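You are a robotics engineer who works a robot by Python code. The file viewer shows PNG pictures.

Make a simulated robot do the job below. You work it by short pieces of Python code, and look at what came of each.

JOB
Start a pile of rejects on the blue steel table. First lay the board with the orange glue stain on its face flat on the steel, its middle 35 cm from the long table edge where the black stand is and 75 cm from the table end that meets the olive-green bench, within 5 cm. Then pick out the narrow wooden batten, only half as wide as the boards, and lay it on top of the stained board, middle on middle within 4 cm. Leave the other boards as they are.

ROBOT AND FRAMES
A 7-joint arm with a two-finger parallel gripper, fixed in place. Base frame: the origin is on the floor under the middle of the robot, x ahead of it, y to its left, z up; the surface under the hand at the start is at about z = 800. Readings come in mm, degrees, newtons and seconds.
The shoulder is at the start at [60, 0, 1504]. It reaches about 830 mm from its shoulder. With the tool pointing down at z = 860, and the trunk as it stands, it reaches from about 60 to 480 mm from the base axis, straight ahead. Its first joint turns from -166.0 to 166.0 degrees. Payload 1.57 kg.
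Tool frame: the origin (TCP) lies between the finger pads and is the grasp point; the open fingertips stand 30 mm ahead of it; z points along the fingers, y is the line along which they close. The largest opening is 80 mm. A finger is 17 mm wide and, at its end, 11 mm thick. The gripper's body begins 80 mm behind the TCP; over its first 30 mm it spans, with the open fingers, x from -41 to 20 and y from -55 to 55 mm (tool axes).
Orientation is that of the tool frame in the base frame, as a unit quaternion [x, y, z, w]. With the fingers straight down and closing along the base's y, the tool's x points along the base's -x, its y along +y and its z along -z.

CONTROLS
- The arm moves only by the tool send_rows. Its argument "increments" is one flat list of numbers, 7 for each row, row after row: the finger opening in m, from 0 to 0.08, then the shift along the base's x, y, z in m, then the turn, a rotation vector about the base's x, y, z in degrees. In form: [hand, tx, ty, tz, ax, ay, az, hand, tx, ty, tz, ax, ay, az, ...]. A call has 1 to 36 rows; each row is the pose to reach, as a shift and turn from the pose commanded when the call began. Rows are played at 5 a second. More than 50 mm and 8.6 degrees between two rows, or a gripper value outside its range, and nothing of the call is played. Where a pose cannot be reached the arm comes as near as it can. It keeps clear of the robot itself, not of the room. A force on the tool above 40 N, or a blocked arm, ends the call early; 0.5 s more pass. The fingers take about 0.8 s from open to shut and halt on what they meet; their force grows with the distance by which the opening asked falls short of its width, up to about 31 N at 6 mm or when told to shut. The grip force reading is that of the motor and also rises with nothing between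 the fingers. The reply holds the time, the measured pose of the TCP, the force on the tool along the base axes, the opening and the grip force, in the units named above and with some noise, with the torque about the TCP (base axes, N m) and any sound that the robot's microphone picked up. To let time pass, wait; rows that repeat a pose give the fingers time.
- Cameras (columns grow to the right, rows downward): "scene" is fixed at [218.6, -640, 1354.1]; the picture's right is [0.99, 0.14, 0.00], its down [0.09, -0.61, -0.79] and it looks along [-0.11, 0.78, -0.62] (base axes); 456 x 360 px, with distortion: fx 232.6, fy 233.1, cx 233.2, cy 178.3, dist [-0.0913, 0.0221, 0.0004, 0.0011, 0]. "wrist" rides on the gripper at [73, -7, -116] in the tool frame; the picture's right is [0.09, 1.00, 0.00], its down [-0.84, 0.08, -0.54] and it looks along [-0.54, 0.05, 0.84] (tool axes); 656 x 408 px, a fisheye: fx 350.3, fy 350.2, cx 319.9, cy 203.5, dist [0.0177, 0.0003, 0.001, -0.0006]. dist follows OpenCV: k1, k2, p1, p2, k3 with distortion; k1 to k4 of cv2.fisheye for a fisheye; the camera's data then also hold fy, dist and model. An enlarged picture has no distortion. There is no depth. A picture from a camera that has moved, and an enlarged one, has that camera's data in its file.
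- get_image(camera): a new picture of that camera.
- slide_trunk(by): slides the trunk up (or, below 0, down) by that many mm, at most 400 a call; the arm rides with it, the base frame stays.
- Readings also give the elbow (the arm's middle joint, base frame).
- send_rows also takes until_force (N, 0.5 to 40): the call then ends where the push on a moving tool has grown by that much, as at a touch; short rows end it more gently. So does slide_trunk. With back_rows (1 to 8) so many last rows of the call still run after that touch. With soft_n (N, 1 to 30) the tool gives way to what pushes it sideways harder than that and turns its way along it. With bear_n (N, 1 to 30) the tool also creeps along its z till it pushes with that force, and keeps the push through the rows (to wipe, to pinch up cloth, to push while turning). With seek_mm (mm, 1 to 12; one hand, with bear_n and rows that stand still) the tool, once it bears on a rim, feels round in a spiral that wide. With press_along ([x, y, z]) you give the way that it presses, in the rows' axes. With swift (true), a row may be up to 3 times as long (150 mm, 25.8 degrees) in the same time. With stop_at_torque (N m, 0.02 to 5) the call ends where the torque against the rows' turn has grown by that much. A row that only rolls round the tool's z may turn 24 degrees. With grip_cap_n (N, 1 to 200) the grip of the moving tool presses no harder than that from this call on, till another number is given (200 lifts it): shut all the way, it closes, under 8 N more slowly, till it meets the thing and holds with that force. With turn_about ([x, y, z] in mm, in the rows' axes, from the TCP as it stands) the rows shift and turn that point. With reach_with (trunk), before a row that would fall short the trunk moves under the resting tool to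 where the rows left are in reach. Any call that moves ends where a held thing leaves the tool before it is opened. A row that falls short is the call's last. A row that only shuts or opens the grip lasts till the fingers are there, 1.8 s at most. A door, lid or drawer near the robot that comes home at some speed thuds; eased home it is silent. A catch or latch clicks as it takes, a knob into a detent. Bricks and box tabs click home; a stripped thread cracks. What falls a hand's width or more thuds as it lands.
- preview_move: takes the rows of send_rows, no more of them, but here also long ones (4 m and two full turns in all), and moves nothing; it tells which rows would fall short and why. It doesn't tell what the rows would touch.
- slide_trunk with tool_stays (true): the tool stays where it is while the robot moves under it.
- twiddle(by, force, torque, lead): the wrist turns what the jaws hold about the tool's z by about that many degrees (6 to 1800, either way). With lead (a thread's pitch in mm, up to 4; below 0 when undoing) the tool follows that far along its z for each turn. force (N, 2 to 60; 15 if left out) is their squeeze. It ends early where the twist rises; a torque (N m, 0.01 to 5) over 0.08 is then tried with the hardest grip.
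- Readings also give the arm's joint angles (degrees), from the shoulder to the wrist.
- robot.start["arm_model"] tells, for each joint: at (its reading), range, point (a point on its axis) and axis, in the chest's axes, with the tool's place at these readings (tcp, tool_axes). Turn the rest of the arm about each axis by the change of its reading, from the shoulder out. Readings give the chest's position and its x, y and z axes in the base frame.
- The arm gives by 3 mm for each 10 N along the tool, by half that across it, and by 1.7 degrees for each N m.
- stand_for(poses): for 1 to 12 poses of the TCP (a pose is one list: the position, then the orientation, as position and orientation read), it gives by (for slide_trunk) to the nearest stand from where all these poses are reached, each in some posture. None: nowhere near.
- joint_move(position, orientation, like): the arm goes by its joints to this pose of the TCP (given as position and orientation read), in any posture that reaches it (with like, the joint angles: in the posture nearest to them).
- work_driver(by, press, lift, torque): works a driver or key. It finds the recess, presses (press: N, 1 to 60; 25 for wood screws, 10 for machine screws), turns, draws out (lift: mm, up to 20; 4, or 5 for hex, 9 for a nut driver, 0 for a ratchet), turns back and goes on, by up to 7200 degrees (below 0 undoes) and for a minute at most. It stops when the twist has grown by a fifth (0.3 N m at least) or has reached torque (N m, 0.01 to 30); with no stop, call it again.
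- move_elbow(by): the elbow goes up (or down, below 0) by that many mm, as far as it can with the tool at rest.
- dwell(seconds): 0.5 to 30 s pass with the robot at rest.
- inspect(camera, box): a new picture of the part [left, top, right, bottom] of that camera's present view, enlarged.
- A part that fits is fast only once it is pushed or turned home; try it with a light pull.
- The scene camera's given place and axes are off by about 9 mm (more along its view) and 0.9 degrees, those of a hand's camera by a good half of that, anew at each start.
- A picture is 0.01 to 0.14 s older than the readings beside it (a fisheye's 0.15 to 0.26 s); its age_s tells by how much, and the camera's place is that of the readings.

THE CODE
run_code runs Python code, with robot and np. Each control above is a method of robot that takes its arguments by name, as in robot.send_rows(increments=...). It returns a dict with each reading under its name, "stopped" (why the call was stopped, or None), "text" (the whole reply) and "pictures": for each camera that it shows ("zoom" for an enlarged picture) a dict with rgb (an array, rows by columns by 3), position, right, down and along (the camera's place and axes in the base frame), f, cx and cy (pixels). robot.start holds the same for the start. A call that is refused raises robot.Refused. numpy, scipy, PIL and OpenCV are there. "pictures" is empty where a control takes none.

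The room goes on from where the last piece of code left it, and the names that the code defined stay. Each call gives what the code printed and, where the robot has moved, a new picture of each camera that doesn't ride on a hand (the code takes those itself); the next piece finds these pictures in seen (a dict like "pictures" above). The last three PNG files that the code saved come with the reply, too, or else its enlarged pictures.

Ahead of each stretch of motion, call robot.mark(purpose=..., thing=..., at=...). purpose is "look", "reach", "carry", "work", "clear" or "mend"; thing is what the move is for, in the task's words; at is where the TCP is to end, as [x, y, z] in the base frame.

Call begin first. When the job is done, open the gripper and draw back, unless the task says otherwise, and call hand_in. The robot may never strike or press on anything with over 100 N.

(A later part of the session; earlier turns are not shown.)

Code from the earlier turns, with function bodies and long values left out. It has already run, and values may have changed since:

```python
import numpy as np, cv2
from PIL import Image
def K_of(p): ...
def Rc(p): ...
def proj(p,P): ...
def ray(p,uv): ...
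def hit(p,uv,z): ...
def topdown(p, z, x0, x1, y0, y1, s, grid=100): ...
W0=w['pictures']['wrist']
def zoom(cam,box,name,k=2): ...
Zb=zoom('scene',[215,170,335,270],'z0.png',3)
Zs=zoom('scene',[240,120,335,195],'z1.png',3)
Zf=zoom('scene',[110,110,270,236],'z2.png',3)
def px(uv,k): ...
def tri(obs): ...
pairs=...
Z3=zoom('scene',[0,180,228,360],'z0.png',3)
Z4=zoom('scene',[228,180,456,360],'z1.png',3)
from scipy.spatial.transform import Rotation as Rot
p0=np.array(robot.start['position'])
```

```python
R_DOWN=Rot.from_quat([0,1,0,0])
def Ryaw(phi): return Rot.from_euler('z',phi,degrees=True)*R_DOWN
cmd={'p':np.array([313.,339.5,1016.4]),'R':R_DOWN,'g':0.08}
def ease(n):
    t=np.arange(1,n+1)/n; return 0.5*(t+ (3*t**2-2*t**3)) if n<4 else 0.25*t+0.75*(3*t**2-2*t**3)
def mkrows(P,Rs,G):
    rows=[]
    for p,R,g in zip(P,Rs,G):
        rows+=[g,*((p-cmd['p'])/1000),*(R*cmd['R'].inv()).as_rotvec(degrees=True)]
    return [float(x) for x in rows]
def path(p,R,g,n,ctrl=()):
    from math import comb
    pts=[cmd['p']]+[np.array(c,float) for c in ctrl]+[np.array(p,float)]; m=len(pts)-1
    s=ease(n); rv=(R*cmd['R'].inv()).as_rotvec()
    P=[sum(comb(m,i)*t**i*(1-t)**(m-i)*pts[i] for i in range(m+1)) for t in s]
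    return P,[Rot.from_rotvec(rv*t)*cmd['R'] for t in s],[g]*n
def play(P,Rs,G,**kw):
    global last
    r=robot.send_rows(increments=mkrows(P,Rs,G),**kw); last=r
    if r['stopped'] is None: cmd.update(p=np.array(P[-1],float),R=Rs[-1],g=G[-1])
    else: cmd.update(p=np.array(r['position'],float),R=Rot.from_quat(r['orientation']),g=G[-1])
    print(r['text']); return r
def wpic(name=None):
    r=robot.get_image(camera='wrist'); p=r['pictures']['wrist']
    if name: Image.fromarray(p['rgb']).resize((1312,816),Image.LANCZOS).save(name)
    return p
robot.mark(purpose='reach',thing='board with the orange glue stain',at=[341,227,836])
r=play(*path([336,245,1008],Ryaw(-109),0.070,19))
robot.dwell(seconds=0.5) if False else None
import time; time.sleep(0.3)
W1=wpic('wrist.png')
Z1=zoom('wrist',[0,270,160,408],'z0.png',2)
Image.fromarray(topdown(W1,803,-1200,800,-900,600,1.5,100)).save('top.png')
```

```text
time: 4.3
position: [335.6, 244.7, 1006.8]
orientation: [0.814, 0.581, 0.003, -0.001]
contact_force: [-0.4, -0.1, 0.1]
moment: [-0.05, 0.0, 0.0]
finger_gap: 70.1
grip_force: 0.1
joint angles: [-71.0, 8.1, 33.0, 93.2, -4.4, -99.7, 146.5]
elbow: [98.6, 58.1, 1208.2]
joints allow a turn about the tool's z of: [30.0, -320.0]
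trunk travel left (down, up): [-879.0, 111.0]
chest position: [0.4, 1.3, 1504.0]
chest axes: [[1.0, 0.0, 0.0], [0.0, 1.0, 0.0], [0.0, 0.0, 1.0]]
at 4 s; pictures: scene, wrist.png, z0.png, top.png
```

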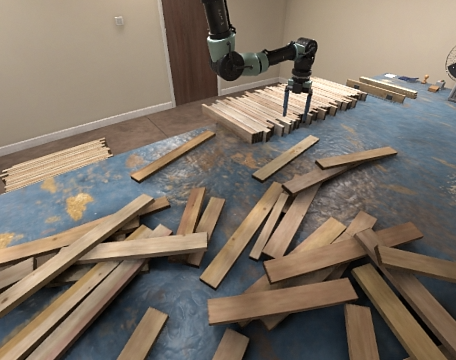

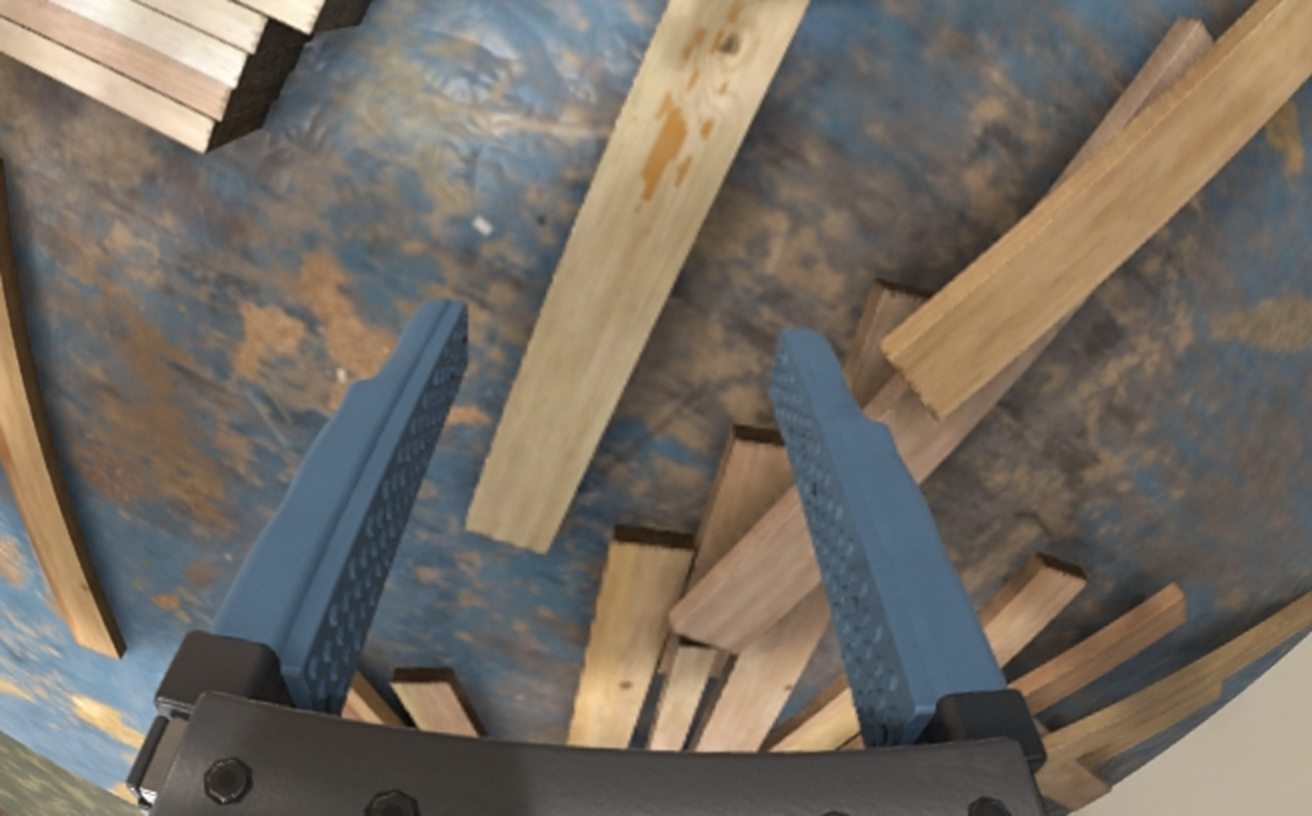

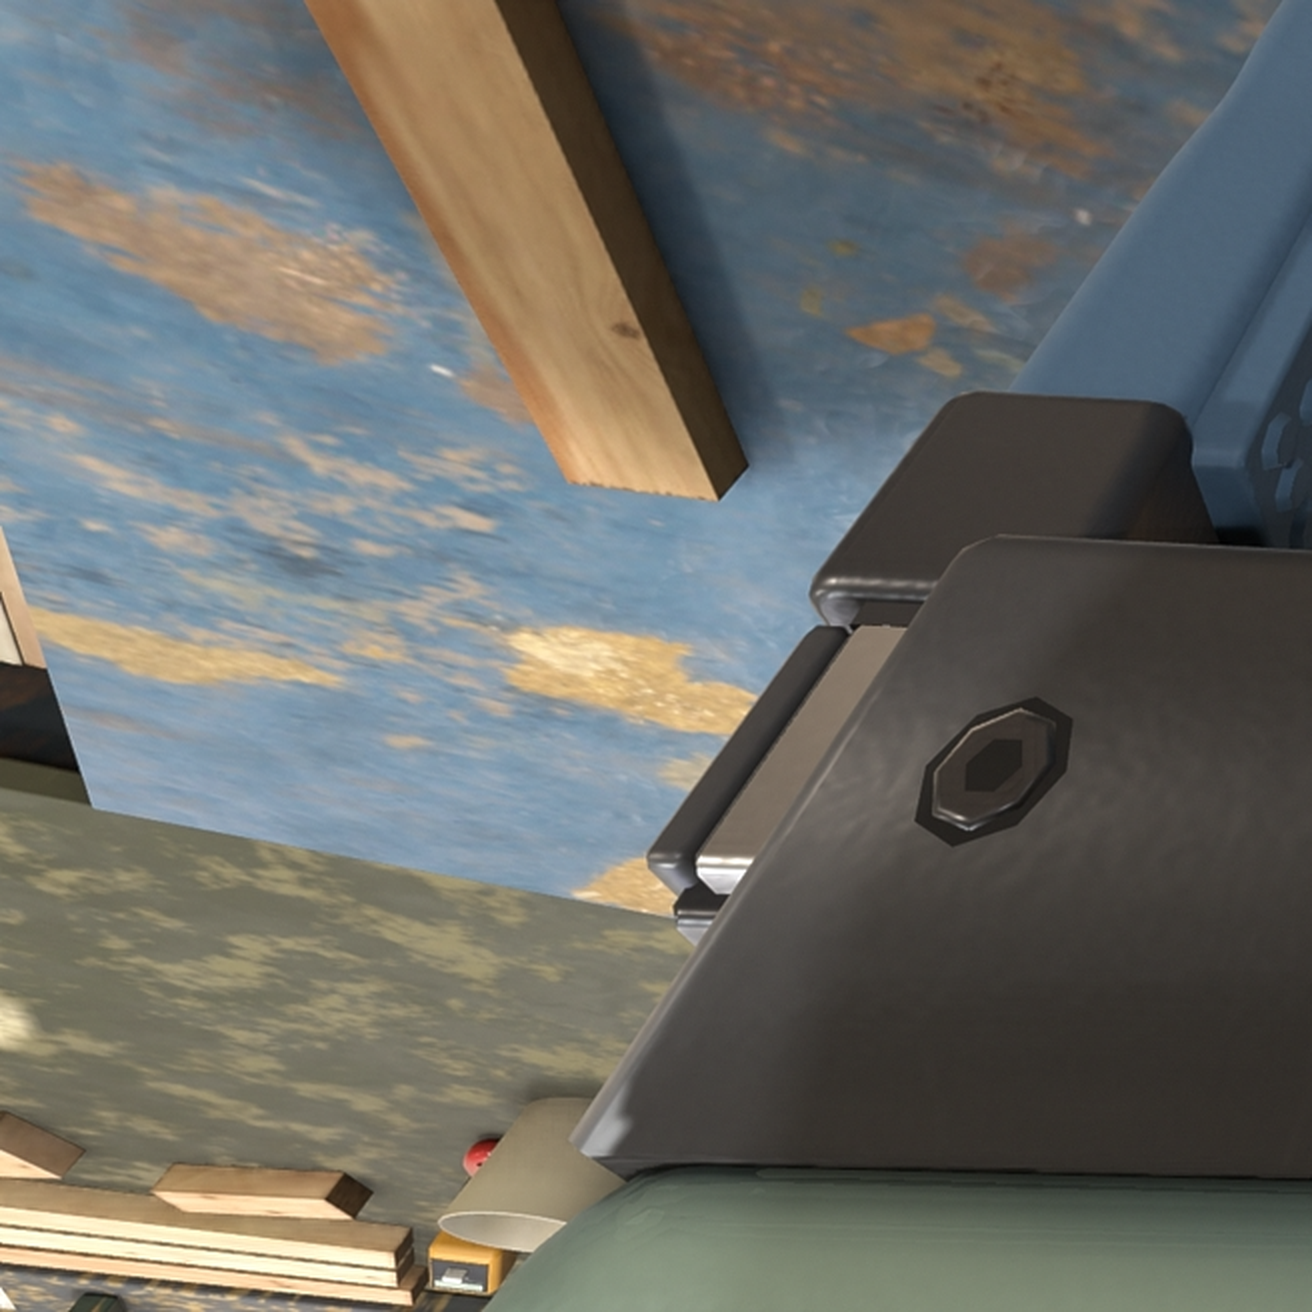

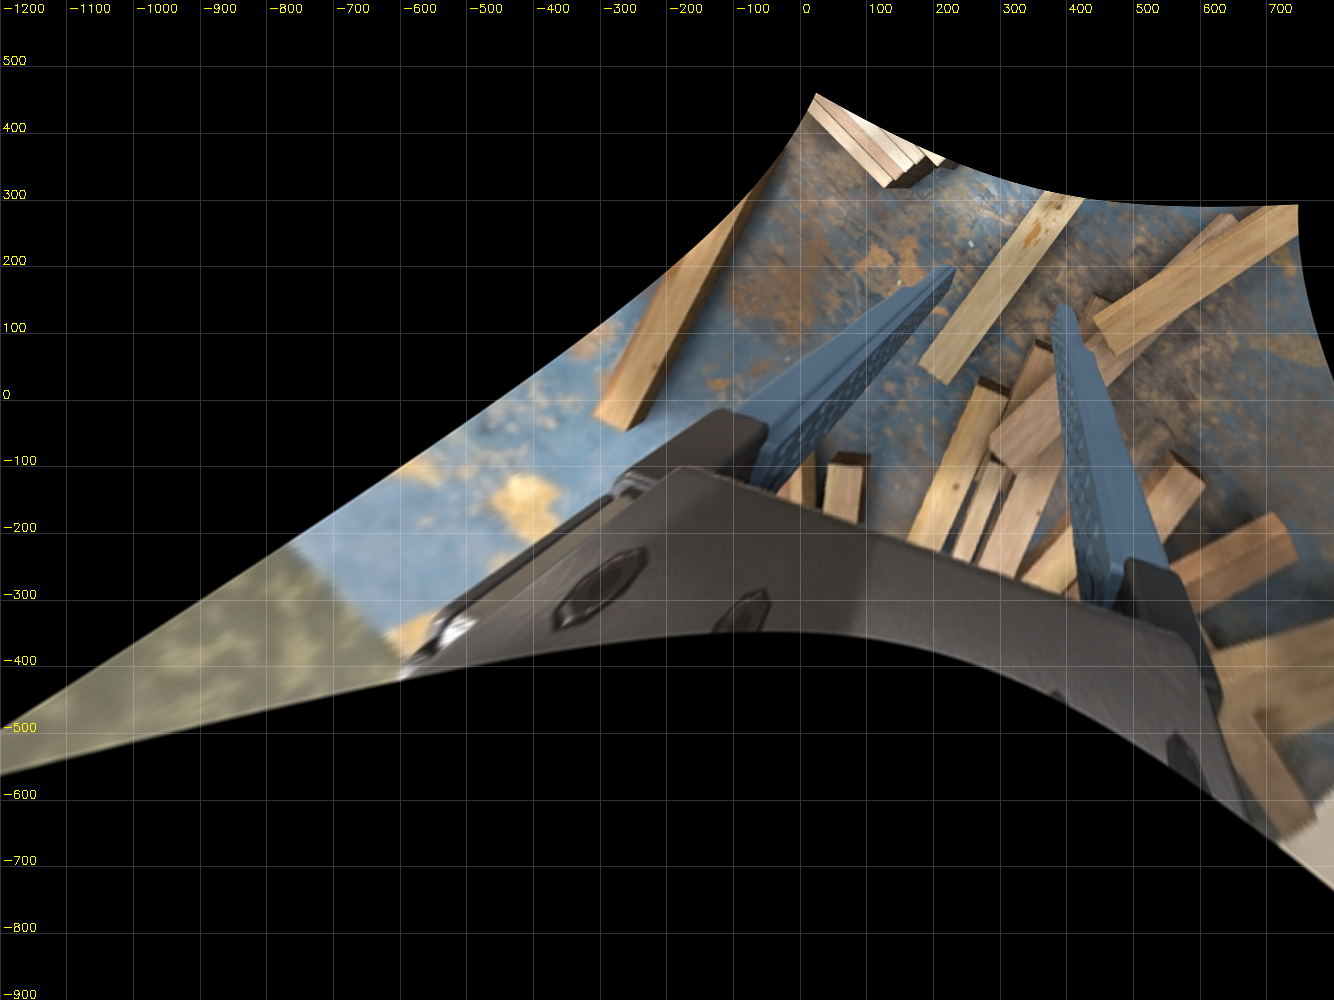

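```python
np.set_printoptions(precision=4,suppress=True)
print({a:b for a,b in Z1.items() if a!='rgb'}); print({a:b for a,b in W1.items() if a!='rgb'})
rr=robot.get_image(camera='wrist'); print(rr.keys()); print({a:b for a,b in rr['pictures']['wrist'].items() if a!='rgb'})
np.set_printoptions(precision=1,suppress=True)
Z1b=zoom('wrist',[270,240,420,390],'z0.png',2)
Z1c=zoom('wrist',[20,60,240,280],'z1.png',2)
Zl=zoom('scene',[0,140,152,260],'z2.png',3)
print(hit(Z1,px([(92,807),(670,916),(0,520)],2),803))
```

```text
{'position': array([ 352.8,  314.3, 1123.9]), 'right': array([ 0.9715, -0.2371,  0.0026]), 'down': array([-0.2015, -0.8195,  0.5365]), 'along': array([-0.1251, -0.5217, -0.8439]), 'f': 646.6, 'cx': 975.9, 'cy': -50.9, 'age_s': 0.174}
{'position': array([ 352.8,  314.3, 1123.9]), 'right': array([ 0.9715, -0.2371,  0.0026]), 'down': array([-0.2015, -0.8195,  0.5365]), 'along': array([-0.1251, -0.5217, -0.8439]), 'f': 350.3, 'cx': 319.9, 'cy': 203.5, 'fy': 350.2, 'dist': array([ 0.0177,  0.0003,  0.001 , -0.0006]), 'model': 'fisheye', 'age_s': 0.174}
dict_keys(['stopped', 'text', 'taken', 'pictures'])
{'position': array([ 352.8,  314.3, 1123.9]), 'right': array([ 0.9715, -0.2371,  0.0026]), 'down': array([-0.2015, -0.8195,  0.5365]), 'along': array([-0.1251, -0.5217, -0.8439]), 'f': 350.3, 'cx': 319.9, 'cy': 203.5, 'fy': 350.2, 'dist': array([ 0.0177,  0.0003,  0.001 , -0.0006]), 'model': 'fisheye', 'age_s': 0.174}
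[[-781.4 -201.1  803. ]
 [-589.9 -389.8  803. ]
 [-565.5   11.1  803. ]]
at 4 s; pictures: z0.png, z1.png, z2.png
```

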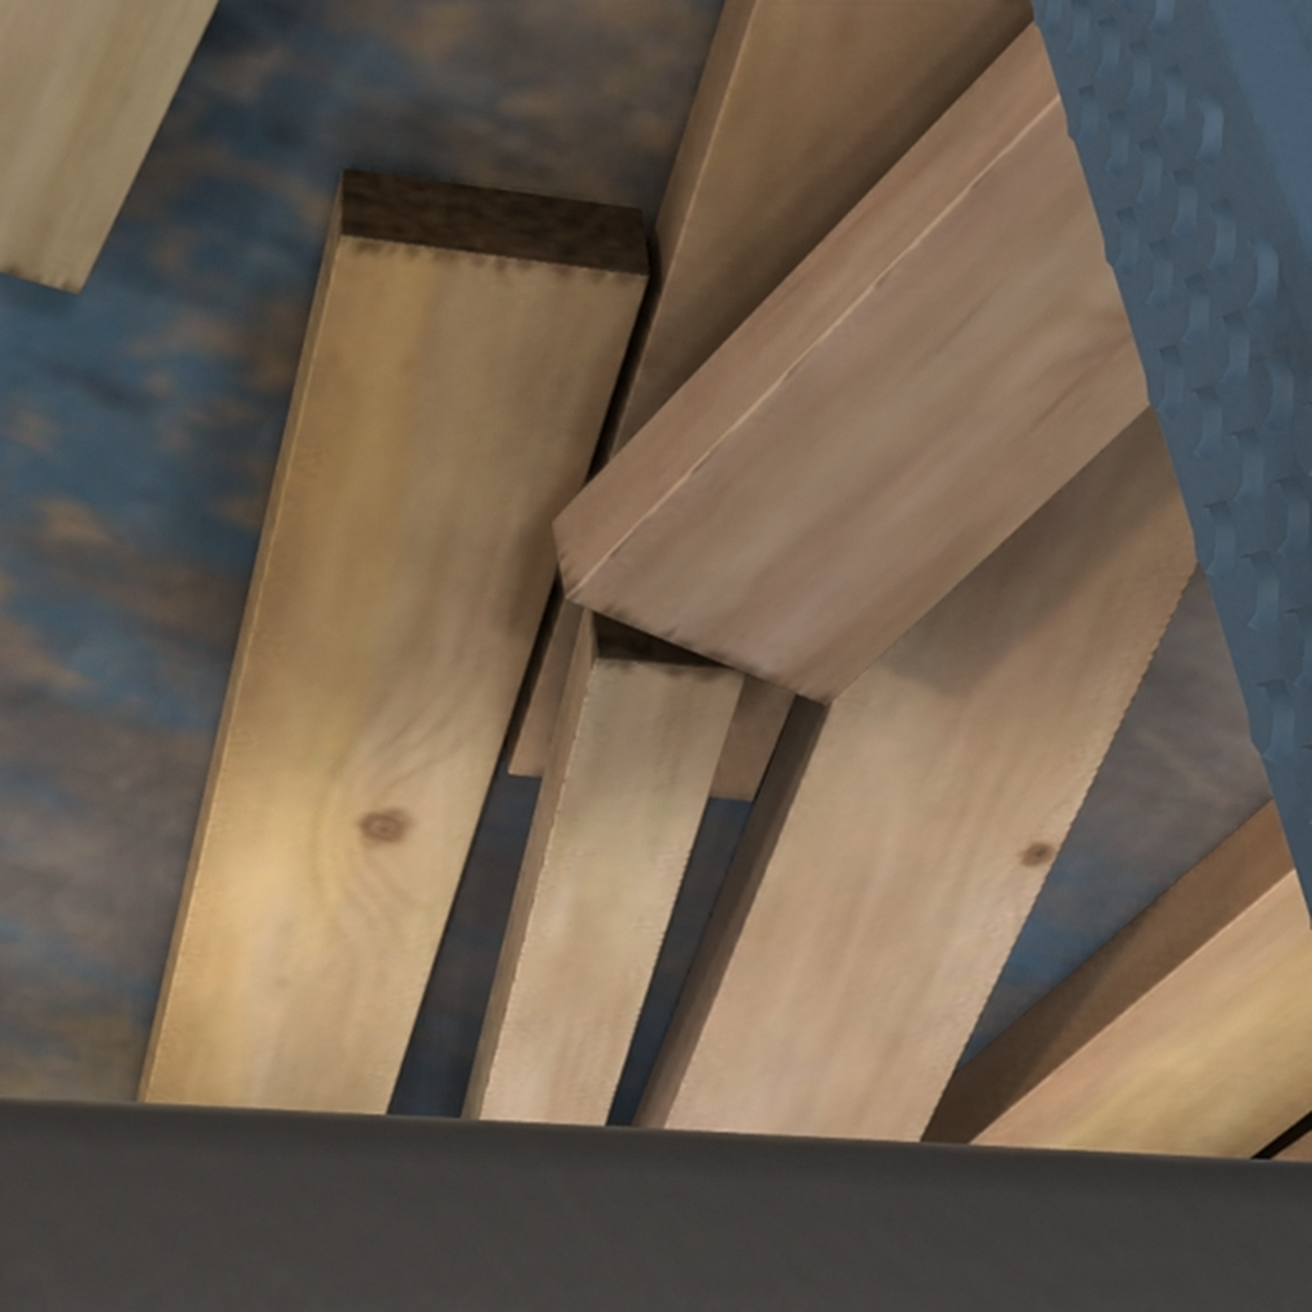

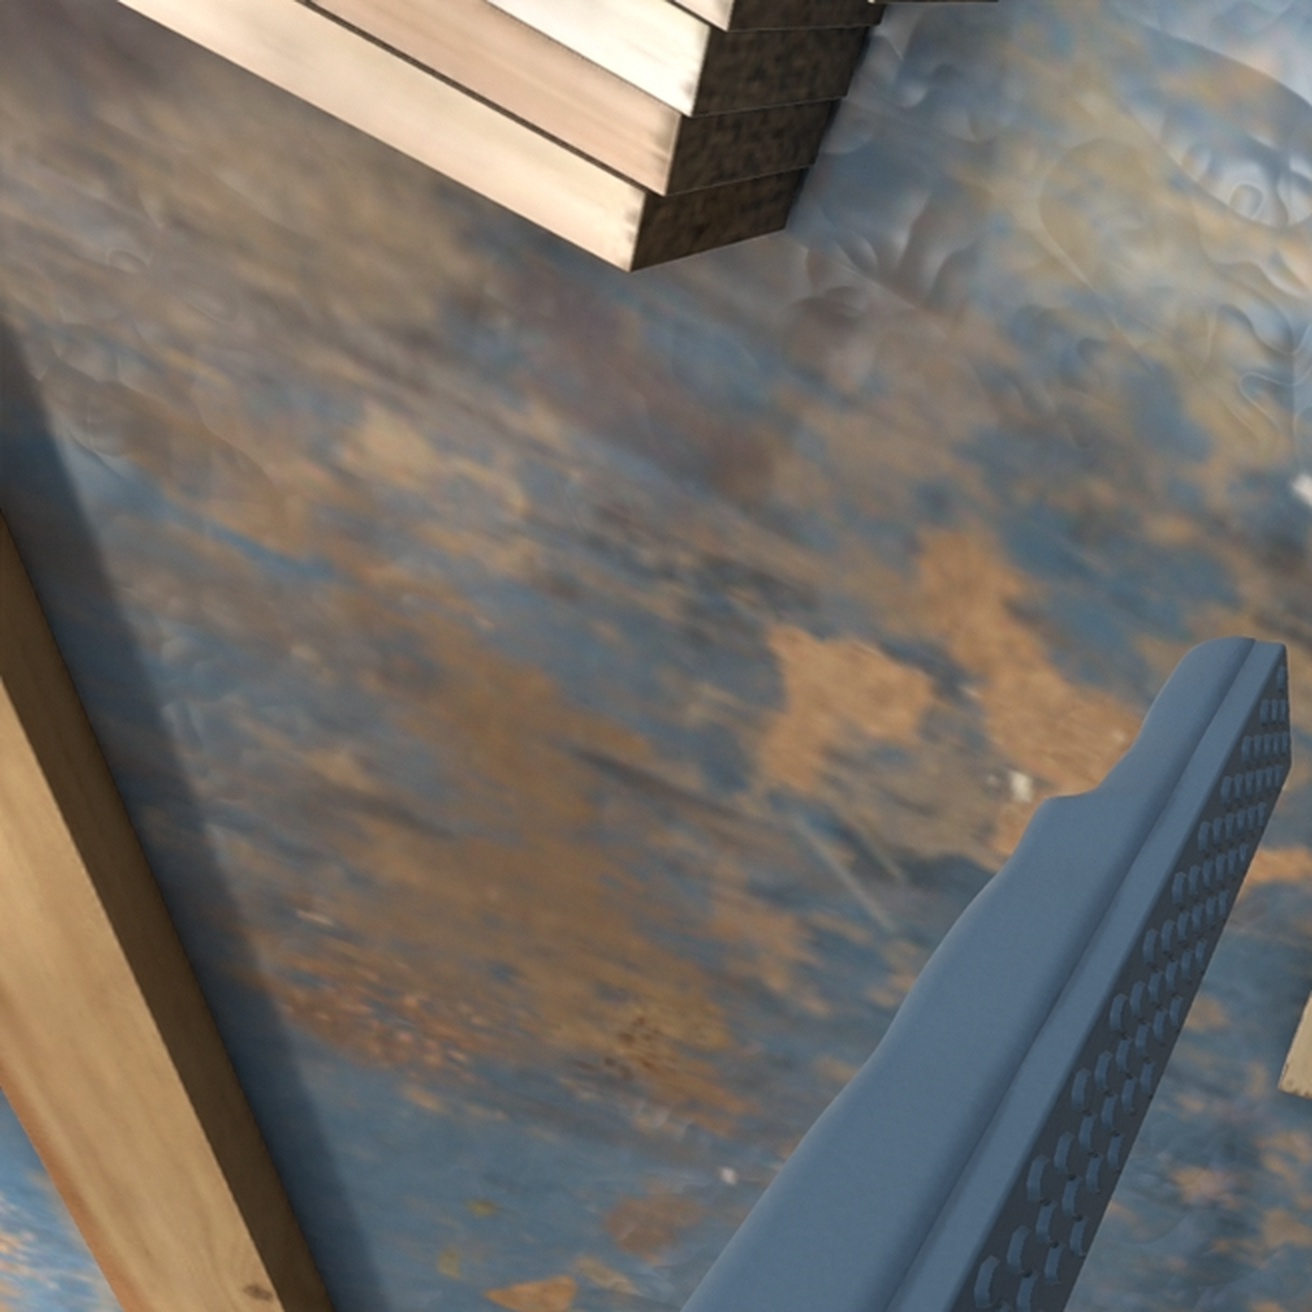

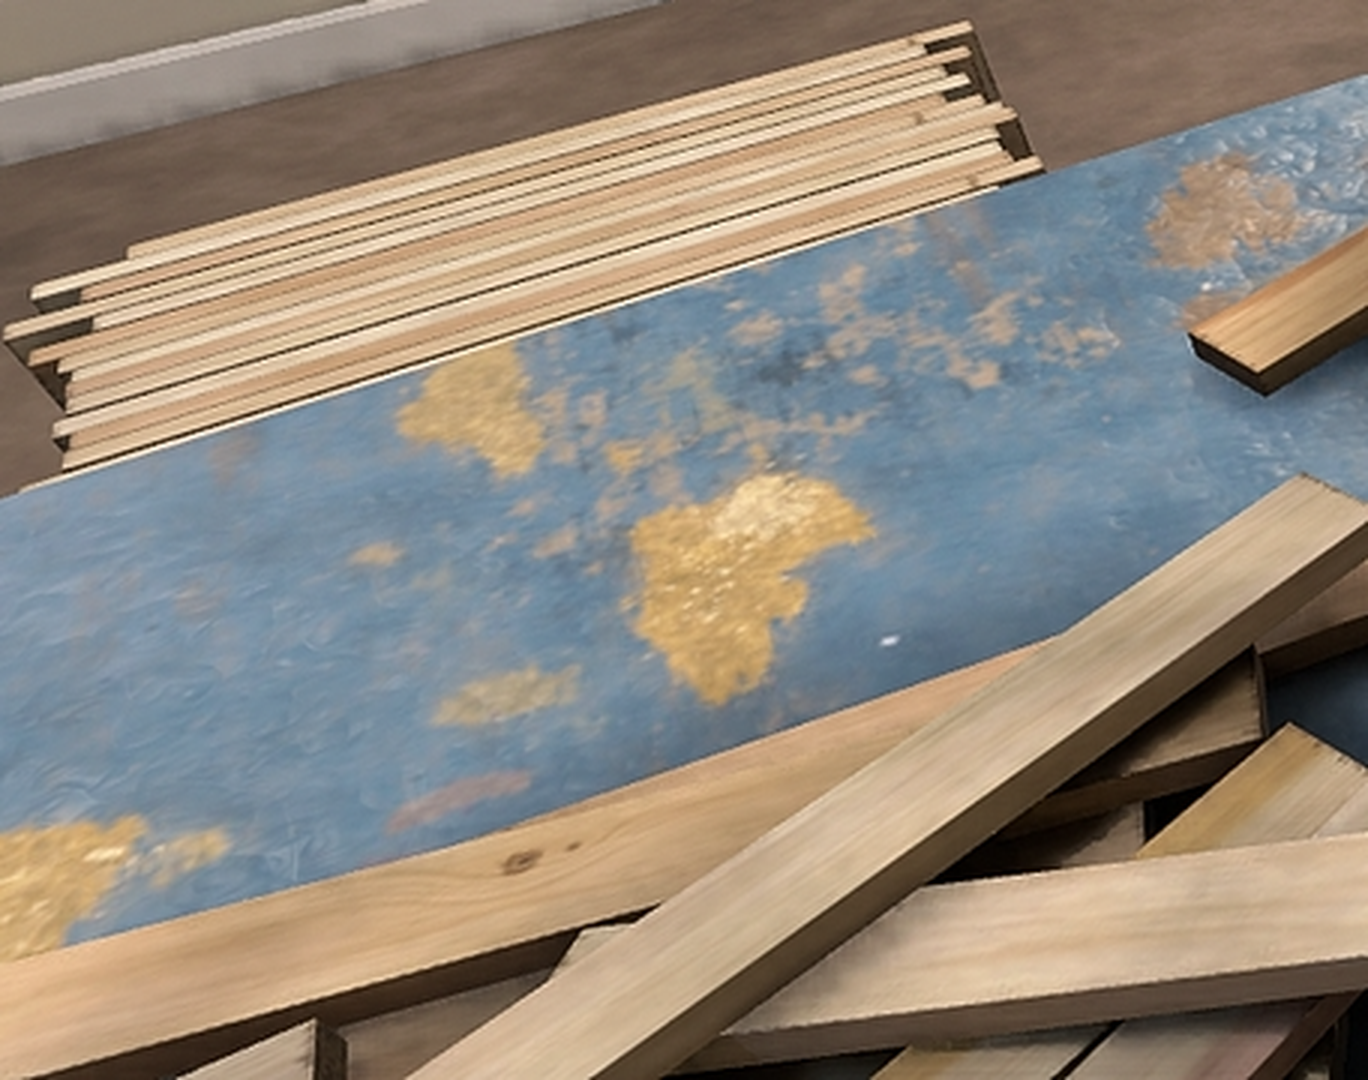

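```python
from scipy.optimize import least_squares
PIC={'Zb':(Zb,3,'s',None),'Zs':(Zs,3,'s',None),'Zf':(Zf,3,'s',None),'Zl':(Zl,3,'s',None),'Z3':(Z3,3,'s',None),'Z4':(Z4,3,'s',None),
 'W0':(W0,2,'w',0),'W1':(W1,2,'w',1),'Z1':(Z1,2,'w',1),'Z1b':(Z1b,2,'w',1),'Z1c':(Z1c,2,'w',1)}
OBS={
'A':('top',{'Zs':(1003,222),'W0':(767,435)}),
'B':('top',{'Zs':(1141,274),'W0':(704,489)}),
'C':('top',{'Zs':(317,869),'W0':(61,22),'Z1b':(78,293),'Zb':(539,111)}),
'D':('top',{'Zs':(166,785),'W1':(466,529)}),
'k1':('top',{'Zs':(1062,298),'W0':(669,448)}),
'k2':('top',{'Zs':(852,410),'W0':(520,313),'W1':(731,43)}),
'speck':('tab',{'Zs':(433,517),'W0':(413,41),'W1':(482,226)}),
'dark':('tab',{'Zs':(523,536),'W0':(402,100),'W1':(541,220)}),
'speck2':('tab',{'Zs':(72,595),'Z1c':(1020,786)}),
'y_far':('free',{'Zb':(665,119),'Z1b':(341,235)}),
'knotY':('free',{'Zb':(563,409),'Z1b':(385,826)}),
'knotR':('free',{'Zb':(968,484),'Z1b':(1037,854)}),
'bat_fl':('free',{'Zb':(741,239),'Z1b':(596,657)}),
'up1':('free',{'Zb':(748,149),'Z1b':(570,597)}),
'up2':('free',{'Zb':(863,248),'Z1b':(828,702)}),
'un2':('free',{'Zb':(787,456),'Z1b':(752,800)}),
'L1':('free',{'Zf':(189,565),'Z1':(568,482)}),
'L2':('free',{'Zf':(261,606),'Z1':(720,499)}),
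'L3':('tab',{'Zf':(270,631),'Z1':(748,466)}),
'Lk':('free',{'Zf':(435,491),'Z1':(625,330)}),
'speck3':('tab',{'Zl':(1208,287),'Z1':(440,370)}),
'spot':('tab',{'Zl':(377,554),'Z1':(405,742)}),
'E1':('free',{'Zs':(171,215),'Z1c':(632,271)}),
'E2':('tab',{'Zs':(163,360),'Z1c':(785,229)}),
'b2b':('free',{'Zs':(1195,683),'W1':(939,421),'W0':(193,434)}),
'upk':('free',{'Zs':(978,883),'W0':(67,321)}),
}
def corr(p,x6,e6=None):
    q=dict(p); R=Rc(p); x=np.array(x6,float)+(0 if e6 is None else e6)
    q['position']=p['position']+x[3:]@R
    R2=Rot.from_rotvec(np.radians(x[:3])).as_matrix().T@R
    q['right'],q['down'],q['along']=R2; return q
def BA(extra=None,verbose=True):
    global XS,XW,XE,ZT,TH,PT
    names=list(OBS); npose=1+max(v[3] for v in PIC.values() if v[3] is not None)
    P0=[tri([(PIC[k][0],px(uv,PIC[k][1])) for k,uv in OBS[n][1].items()])[0] for n in names]
    D={n:{k:ray(PIC[k][0],px(uv,PIC[k][1]))[0]@Rc(PIC[k][0]).T for k,uv in OBS[n][1].items()} for n in names}
    x0=np.r_[np.zeros(12),803,17,np.zeros(6*npose),np.ravel(P0)]
    def res(x,rep=False):
        xs,xw,zt,th=x[:6],x[6:12],x[12],x[13]; E=x[14:14+6*npose].reshape(-1,6); P=x[14+6*npose:].reshape(-1,3)
        C={k:(corr(v[0],xs) if v[2]=='s' else corr(v[0],xw,E[v[3]])) for k,v in PIC.items()}
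        out=[xs/[.55,.55,.55,5,5,8],xw/[.33,.33,.33,3,3,4],(E/[.04,.04,.04,.3,.3,.3]).ravel()]
        for n,X in zip(names,P):
            kind,o=OBS[n]; rs=[]
            for k in o:
                d=Rc(C[k])@(X-C[k]['position']); d/=np.linalg.norm(d)
                sg=0.002 if k[0]=='W' else 0.001
                e=(d-D[n][k])/sg; out.append(e); rs.append(round(float(np.linalg.norm(e)),1))
            if kind=='tab': out.append([(X[2]-zt)/0.3])
            if kind=='top': out.append([(X[2]-zt-th)/0.3])
            if rep: print(n,X,rs)
        if extra: out.append(extra(zt,th,dict(zip(names,P))))
        return np.concatenate(out)
    s=least_squares(res,x0,loss='soft_l1',f_scale=2.); x=s.x
    XS,XW,ZT,TH=x[:6],x[6:12],x[12],x[13]; XE=x[14:14+6*npose].reshape(-1,6); PT=dict(zip(names,x[14+6*npose:].reshape(-1,3)))
    sd=np.sqrt(np.diag(np.linalg.inv(s.jac.T@s.jac)))
    if verbose: res(x,True)
    with np.printoptions(precision=2): print('scene',XS,'\nwrist',XW,'\nzt',ZT,'th',TH,'\nsd',sd[:14])
def CP(k):
    v=PIC[k]; return corr(v[0],XS) if v[2]=='s' else corr(v[0],XW,XE[v[3]] if v[3]<len(XE) else None)
def H(k,uv,z): return hit(CP(k),px(uv,PIC[k][1]),z)
BA()
def edges():
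    global U,V,COR,TGT
    e=np.r_[H('Zl',[(0,497),(1045,172),(1367,75)],ZT),H('Zf',[(40,396),(517,247),(925,123)],ZT),H('Z1',[(92,807),(0,520)],ZT)][:,:2]
    en=H('Z1',[(92,807),(400,866),(670,916)],ZT)[:,:2]
    m=e.mean(0); U=np.linalg.svd(e-m)[2][0]; U*=np.sign(U[0]); V=np.array([U[1],-U[0]])
    print('edge dir',np.degrees(np.arctan2(U[1],U[0])),'v',e@V,'end u',en@U)
    COR=U*(en@U).mean()+V*(e@V).mean(); TGT=COR+750*U+350*V; print('corner',COR,'target',TGT)
edges()
c=np.array([PT[k] for k in 'ABCD']); print(c.mean(0),np.linalg.norm(c[0]-c[1]),np.linalg.norm(c[2]-c[3]),np.linalg.norm(c[1]-c[2]),np.degrees(np.arctan2(*(c[0]+c[1]-c[2]-c[3])[1::-1])))
```

```text
A [451.4 425.9 817.5] [0.4, 0.2]
B [492.9 396.4 817.5] [1.0, 0.8]
C [231.   35.2 817.6] [0.3, 0.3, 0.5, 0.5]
D [189.6  66.1 817.5] [0.4, 0.5]
k1 [464.7 373.1 817.6] [0.6, 0.2]
k2 [390.1 290.7 817.5] [0.7, 0.7, 0.9]
speck [260.1 234.  802.2] [0.2, 0.2, 0.2]
dark [288.3 228.8 802.1] [1.1, 0.4, 0.7]
speck2 [152.9 175.5 802.2] [0.2, 0.1]
y_far [274.7  37.2 817.8] [0.6, 0.3]
knotY [ 244.7 -108.6  818.1] [0.3, 0.2]
knotR [ 361.6 -131.8  828. ] [0.1, 0.0]
bat_fl [296.9 -45.6 838.1] [0.3, 0.2]
up1 [298.4 -15.2 850.3] [0.1, 0.0]
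up2 [333.  -54.5 846.9] [0.2, 0.1]
un2 [ 312.2 -118.2  817.7] [0.5, 0.3]
L1 [-273.3   -7.2  817.2] [0.6, 0.5]
L2 [-226.2  -31.4  817. ] [0.4, 0.3]
L3 [-226.3  -31.3  802.3] [0.5, 0.4]
Lk [-183.8   62.3  817.7] [0.0, 0.0]
speck3 [-295.8   47.2  802.2] [0.3, 0.3]
spot [-553.8 -183.2  802.2] [0.2, 0.6]
E1 [169.4 316.1 856.5] [0.5, 0.1]
E2 [169.2 316.2 802.2] [0.7, 0.1]
b2b [457.6 104.4 851.7] [0.7, 0.9, 1.1]
upk [394.4  22.6 842.2] [0.6, 0.6]
scene [-0.54 -0.1  -0.12 -0.65 -4.29 -1.84] 
wrist [-0.01  0.11  0.03  3.19 -1.12  1.46] 
zt 802.19682049955 th 15.318341027677459 
sd [0.2  0.18 0.17 3.65 4.32 7.13 0.14 0.16 0.19 0.95 1.94 2.86 4.29 0.76]
edge dir 44.7283283859823 v [-402.1 -402.7 -399.3 -401.6 -402.6 -399.2 -398.9 -398.4] end u [-684.6 -685.  -682.8]
corner [-768.  -196.9] target [11.2 82.3]
[341.2 230.9 817.5] 50.871433618793354 51.68517655178825 446.1113901718704 54.00828852729665
at 4 s; pictures: none, as the robot has not moved
```

```python
def rect(c,ang,L,Wd):
    a=np.radians(ang); u=np.array([np.cos(a),np.sin(a)]); v=np.array([-u[1],u[0]]); c=np.array(c[:2],float)
    return np.array([c+u*L/2+v*Wd/2,c+u*L/2-v*Wd/2,c-u*L/2-v*Wd/2,c-u*L/2+v*Wd/2])
x0,x1,y0,y1,sc=-400,400,-300,500,0.7
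im=topdown(CP('Zf'),ZT+TH,x0,x1,y0,y1,sc,100)
for a,col in ((54,(255,0,0)),(41,(0,255,0)),(10,(0,255,255))):
    q=rect(TGT,a,446,51); cv2.polylines(im,[np.c_[(q[:,0]-x0)/sc,(y1-q[:,1])/sc].astype(np.int32)],True,col,1)
Image.fromarray(im).save('top.png')
print(H('Zf',[(493,730),(531,806),(911,208),(722,671),(828,659)],ZT+TH), H('Zf',[(536,831)],ZT))
```

```text
[[ -94.7  -94.2  817.5]
 [ -63.8 -134.1  817.5]
 [ -16.1  377.5  817.5]
 [ -11.8  -45.1  817.5]
 [  31.1  -31.1  817.5]] [[ -64.9 -132.9  802.2]]
at 4 s; pictures: top.png
```

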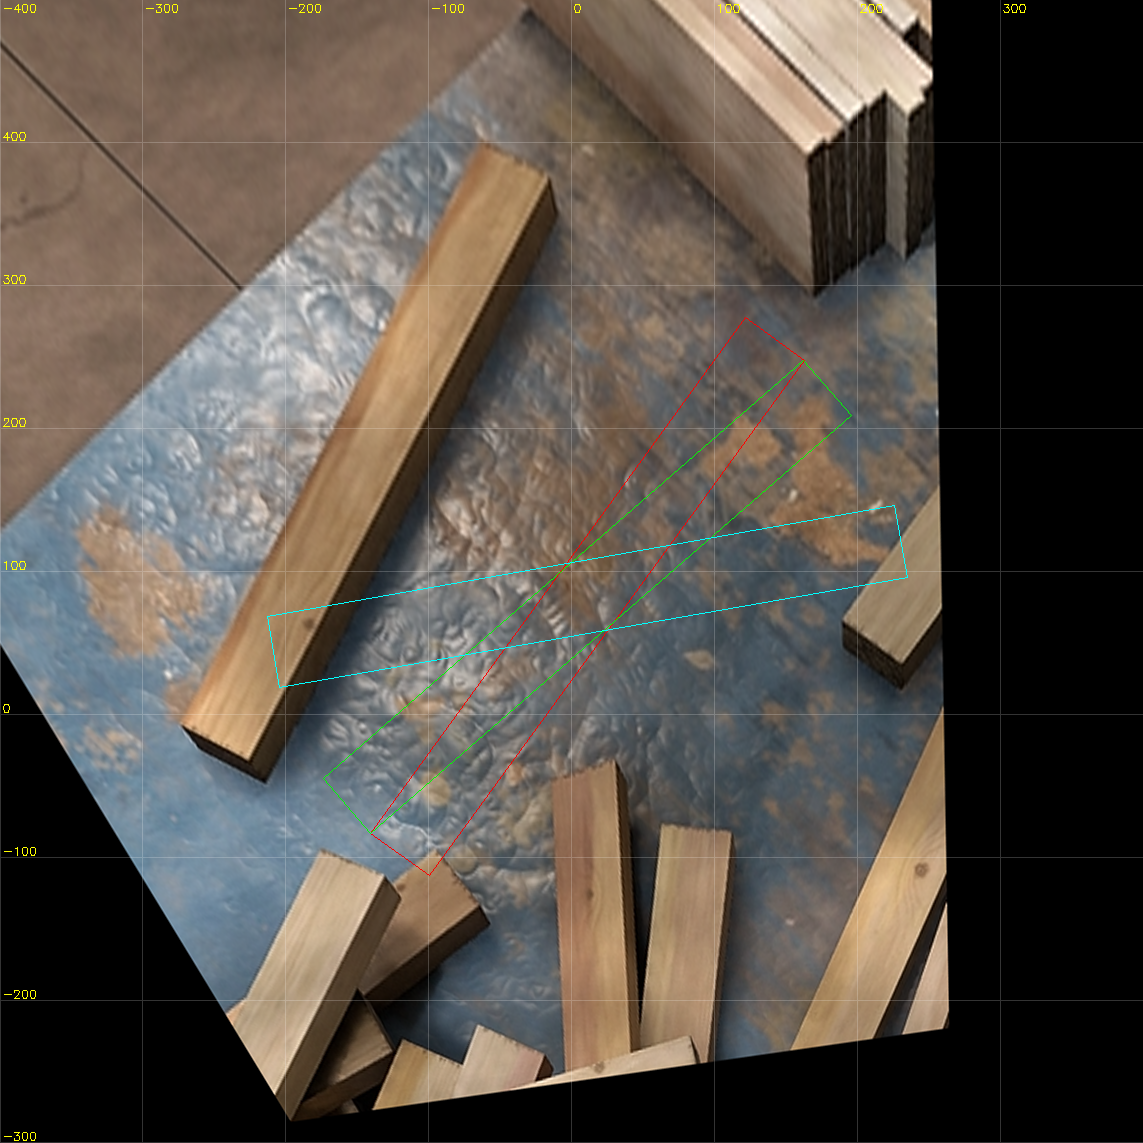

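```python
robot.mark(purpose='reach',thing='board with the orange glue stain',at=[341,231,835])
r=play(*path([341.2,230.9,872],Ryaw(-126),0.070,8,ctrl=[[341,231,940]]))
time.sleep(0.3)
W2=wpic('wrist.png')
Zg=zoom('scene',[250,110,330,180],'z0.png',3)
```

```text
time: 6.3
position: [341.0, 231.3, 872.1]
orientation: [0.89, 0.456, -0.001, -0.001]
contact_force: [-0.1, -0.3, 0.7]
moment: [0.03, 0.02, 0.02]
finger_gap: 70.1
grip_force: 0.1
joint angles: [-69.1, 13.2, 40.1, 61.9, -8.7, -72.4, 158.2]
elbow: [111.4, 79.7, 1220.4]
joints allow a turn about the tool's z of: [10.0, -340.0]
trunk travel left (down, up): [-879.0, 111.0]
chest position: [0.4, 1.3, 1503.6]
chest axes: [[1.0, 0.0, 0.0], [0.0, 1.0, 0.0], [0.0, 0.0, 1.0]]
at 6 s; pictures: scene, wrist.png, z0.png
```

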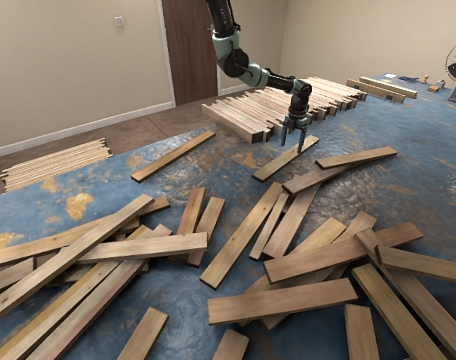

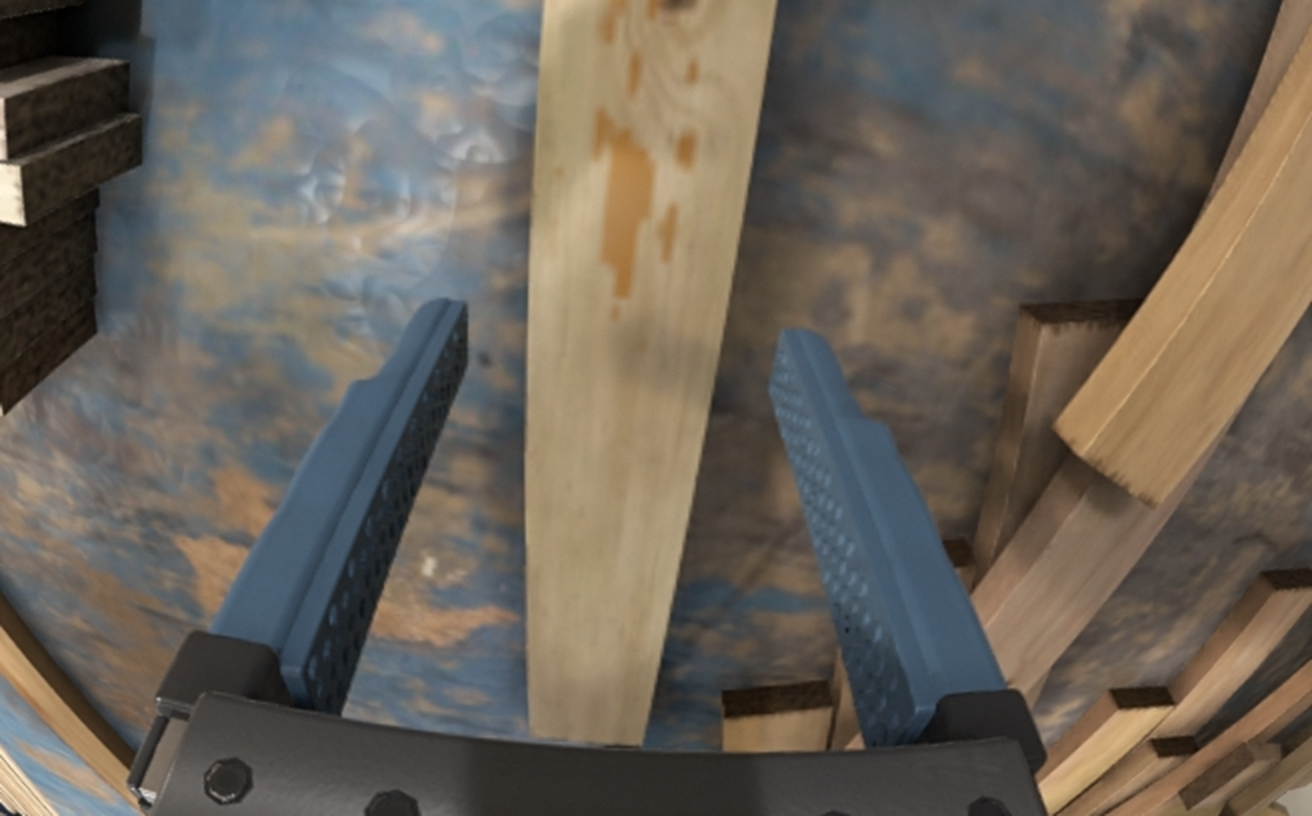

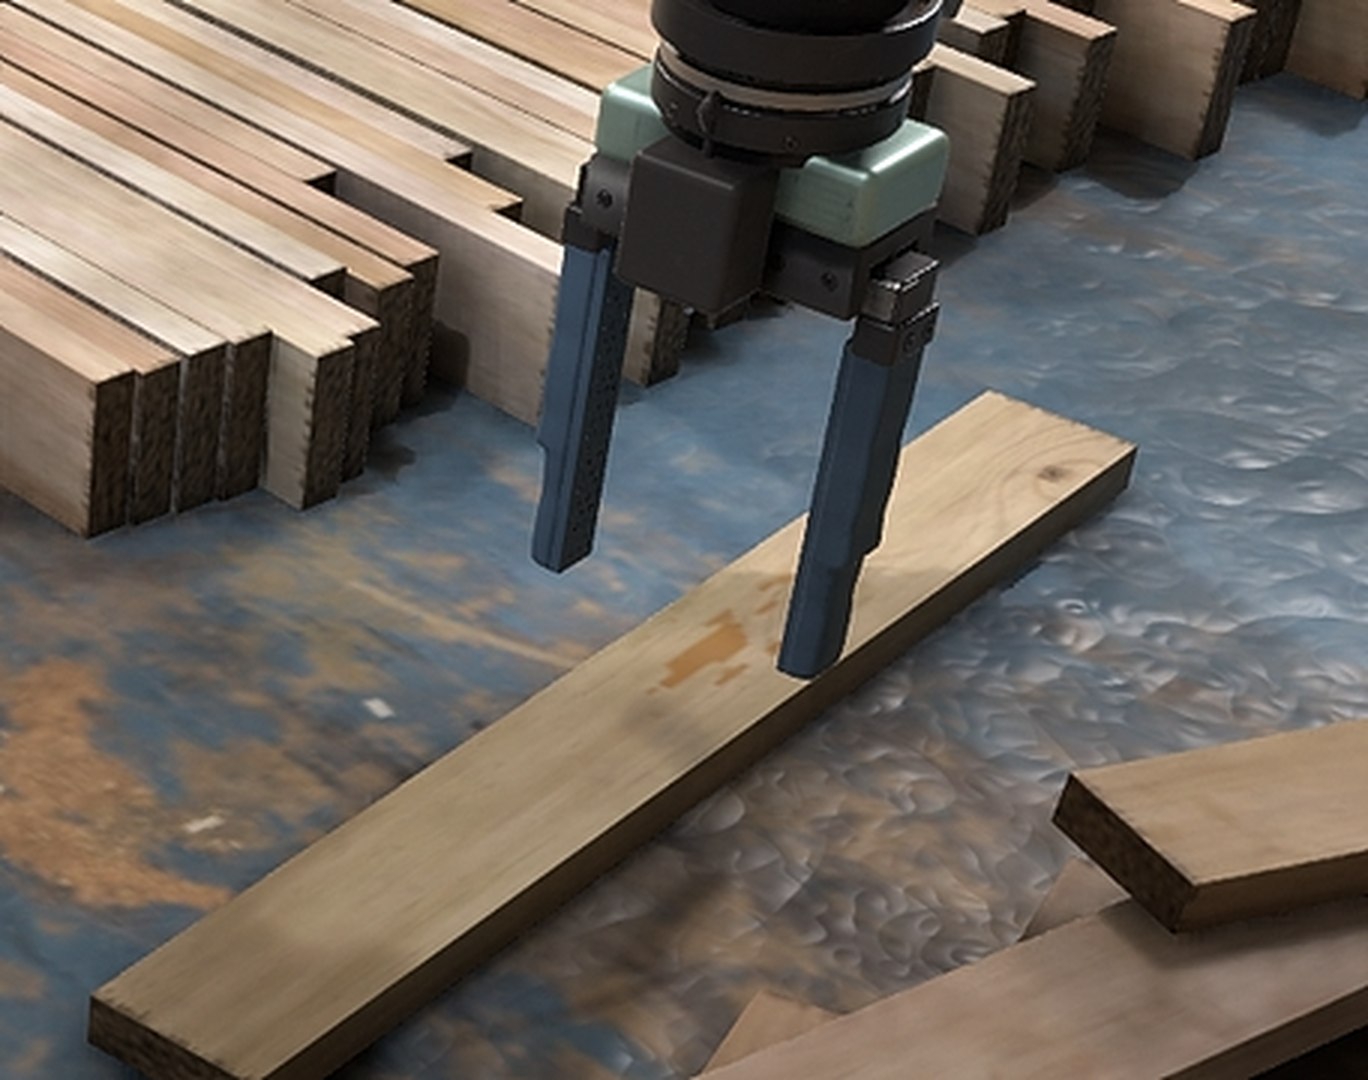

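```python
PIC['W2']=(W2,2,'w',2); PIC['Zg']=(Zg,3,'s',None)
OBS['dark'][1]['W2']=(484,358)
OBS['speck4']=('tab',{'Zs':(272,626),'W2':(430,567)})
OBS['y_far'][1]['W2']=(723,718)
OBS['E2'][1]['W2']=(97,331)
OBS['b2b'][1]['W2']=(1154,509)
OBS['dot']=('top',{'Zs':(805,461),'W2':(686,150),'W1':(707,128),'W0':(453,277)})
OBS['dot2']=('top',{'Zs':(690,501),'W2':(616,311),'W1':(639,207),'W0':(393,204)})
OBS['b4']=('free',{'Zs':(787,781),'W2':(1035,323)})
OBS['ftip']=('free',{'Zg':(592,551),'W2':(466,303)})
BA(); edges()
c=np.array([PT[k] for k in 'ABCD']); print(c.mean(0),np.linalg.norm(c[0]-c[1]),np.linalg.norm(c[1]-c[2]))
Rt=Rot.from_quat(last['orientation']); pt=np.array(last['position'])
print('ftip tool',Rt.inv().apply(PT['ftip']-pt))
print(Rt.inv().apply(H('W2',[(543,0),(527,350),(530,730),(777,0),(720,350),(647,735)],ZT+TH)-pt))
print(robot.preview_move(increments=mkrows([np.array(x) for x in ([341,231,835.],[330,215,900.],[150,110,905.],[13,84,880.],[13,84,835.])],[Ryaw(a) for a in (-126,-128,-138,-142,-142)],[0.07]*5))['text'])
```

```text
A [451.3 426.4 817.3] [0.6, 0.4]
B [492.8 397.  817.2] [1.3, 1.0]
C [231.3  35.7 817.3] [0.2, 0.1, 0.3, 0.3]
D [189.8  66.4 817.2] [0.7, 0.8]
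k1 [464.7 373.6 817.3] [0.7, 0.3]
k2 [390.1 291.2 817.2] [0.5, 0.8, 0.8]
speck [260.2 234.3 801.6] [0.2, 0.3, 0.2]
dark [288.6 229.5 801.5] [1.2, 0.9, 0.2, 0.8]
speck2 [152.9 175.6 801.6] [0.1, 0.0]
y_far [274.9  37.8 816.9] [0.8, 0.9, 1.6]
knotY [ 245.1 -108.1  817.5] [0.2, 0.1]
knotR [ 362.2 -131.   827.3] [0.3, 0.2]
bat_fl [297.4 -44.9 837.6] [0.3, 0.2]
up1 [298.8 -14.5 849.8] [0.0, 0.0]
up2 [333.5 -53.7 846.4] [0.4, 0.2]
un2 [ 312.7 -117.6  817. ] [0.3, 0.2]
L1 [-274.1   -7.9  816.7] [0.7, 0.5]
L2 [-226.9  -32.1  816.5] [0.4, 0.3]
L3 [-227.1  -32.   801.7] [0.5, 0.4]
Lk [-184.5   61.7  817.2] [0.0, 0.0]
speck3 [-296.8   46.5  801.6] [0.5, 0.4]
spot [-555.1 -184.6  801.6] [0.1, 0.3]
E1 [169.4 316.3 855.8] [0.6, 0.2]
E2 [169.1 316.7 801.6] [0.5, 0.6, 0.9]
b2b [457.3 104.9 851.5] [0.4, 0.5, 1.5, 1.0]
upk [394.9  23.1 842. ] [0.4, 0.4]
speck4 [213.5 168.  801.6] [0.1, 0.1]
dot [372.6 257.1 817.3] [0.7, 0.4, 0.6, 0.5]
dot2 [336.  228.6 817.4] [0.7, 0.4, 0.3, 0.5]
b4 [450.4 144.8 788.3] [84.6, 1.5]
ftip [315.7 258.1 845.1] [0.6, 0.2]
scene [-0.68 -0.1  -0.2  -0.8  -6.08 -3.74] 
wrist [-0.03  0.09 -0.07  3.91 -1.6   1.91] 
zt 801.5878303028098 th 15.669998394951183 
sd [0.19 0.18 0.16 3.51 3.83 4.89 0.12 0.15 0.19 0.7  1.95 2.89 3.67 0.61]
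edge dir 44.657709473665186 v [-400.8 -401.8 -398.6 -400.8 -402.  -399.  -399.1 -398.9] end u [-690.1 -689.5 -686.2]
corner [-771.1 -199.4] target [ 8.4 78.8]
[341.3 231.3 817.2] 50.89873830544067 446.0050604249555
ftip tool [  7.  -36.1  27.1]
[[  72.6  -25.5   54.8]
 [ -19.   -25.9   54.9]
 [-213.8  -26.8   55.1]
 [  78.1   27.4   54.7]
 [ -14.1   26.6   54.8]
 [-210.9   26.4   55. ]]
every row is in reach
at 6 s; pictures: scene
```

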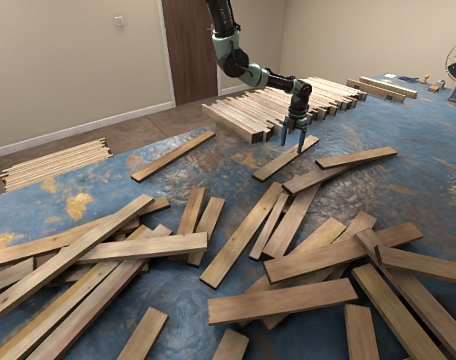

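```python
del OBS['b4']
BA(extra=lambda zt,th,P:[(P['ftip'][2]-843)/1.0],verbose=False); edges()
P,Rs,G=path([341.2,231,833],Ryaw(-126),0.070,4)
P+=[P[-1]]*2; Rs+=[Rs[-1]]*2; G+=[0.070,0.0]
r=play(P,Rs,G)
time.sleep(0.3)
W3=wpic('wrist.png')
```

```text
scene [-0.59 -0.13 -0.14 -0.66 -3.31 -3.11] 
wrist [ 0.    0.09 -0.02  3.92 -2.09  2.6 ] 
zt 799.9084398698282 th 15.587097466495663 
sd [0.18 0.18 0.16 3.48 3.05 4.81 0.12 0.15 0.19 0.7  1.02 1.44 1.41 0.61]
edge dir 44.68035112917419 v [-403.1 -403.8 -400.5 -402.8 -403.8 -400.6 -400.4 -400.1] end u [-689.7 -689.3 -686.3]
corner [-772.1 -198.3] target [ 7.3 80.2]
time: 8.4
position: [342.5, 231.1, 833.8]
orientation: [0.892, 0.452, -0.001, -0.001]
contact_force: [-0.5, 0.2, 0.5]
mean force: [-0.35, -0.17, 0.04]
moment: [0.02, -0.02, 0.0]
finger_gap: 52.6
grip_force: 30.7
joint angles: [-62.9, 18.7, 40.2, 46.5, -13.4, -61.8, 156.9]
elbow: [134.5, 96.6, 1225.7]
joints allow a turn about the tool's z of: [20.0, -340.0]
trunk travel left (down, up): [-879.0, 111.0]
chest position: [0.4, 1.3, 1503.6]
chest axes: [[1.0, 0.0, 0.0], [0.0, 1.0, 0.0], [0.0, 0.0, 1.0]]
at 8 s; pictures: scene, wrist.png
```

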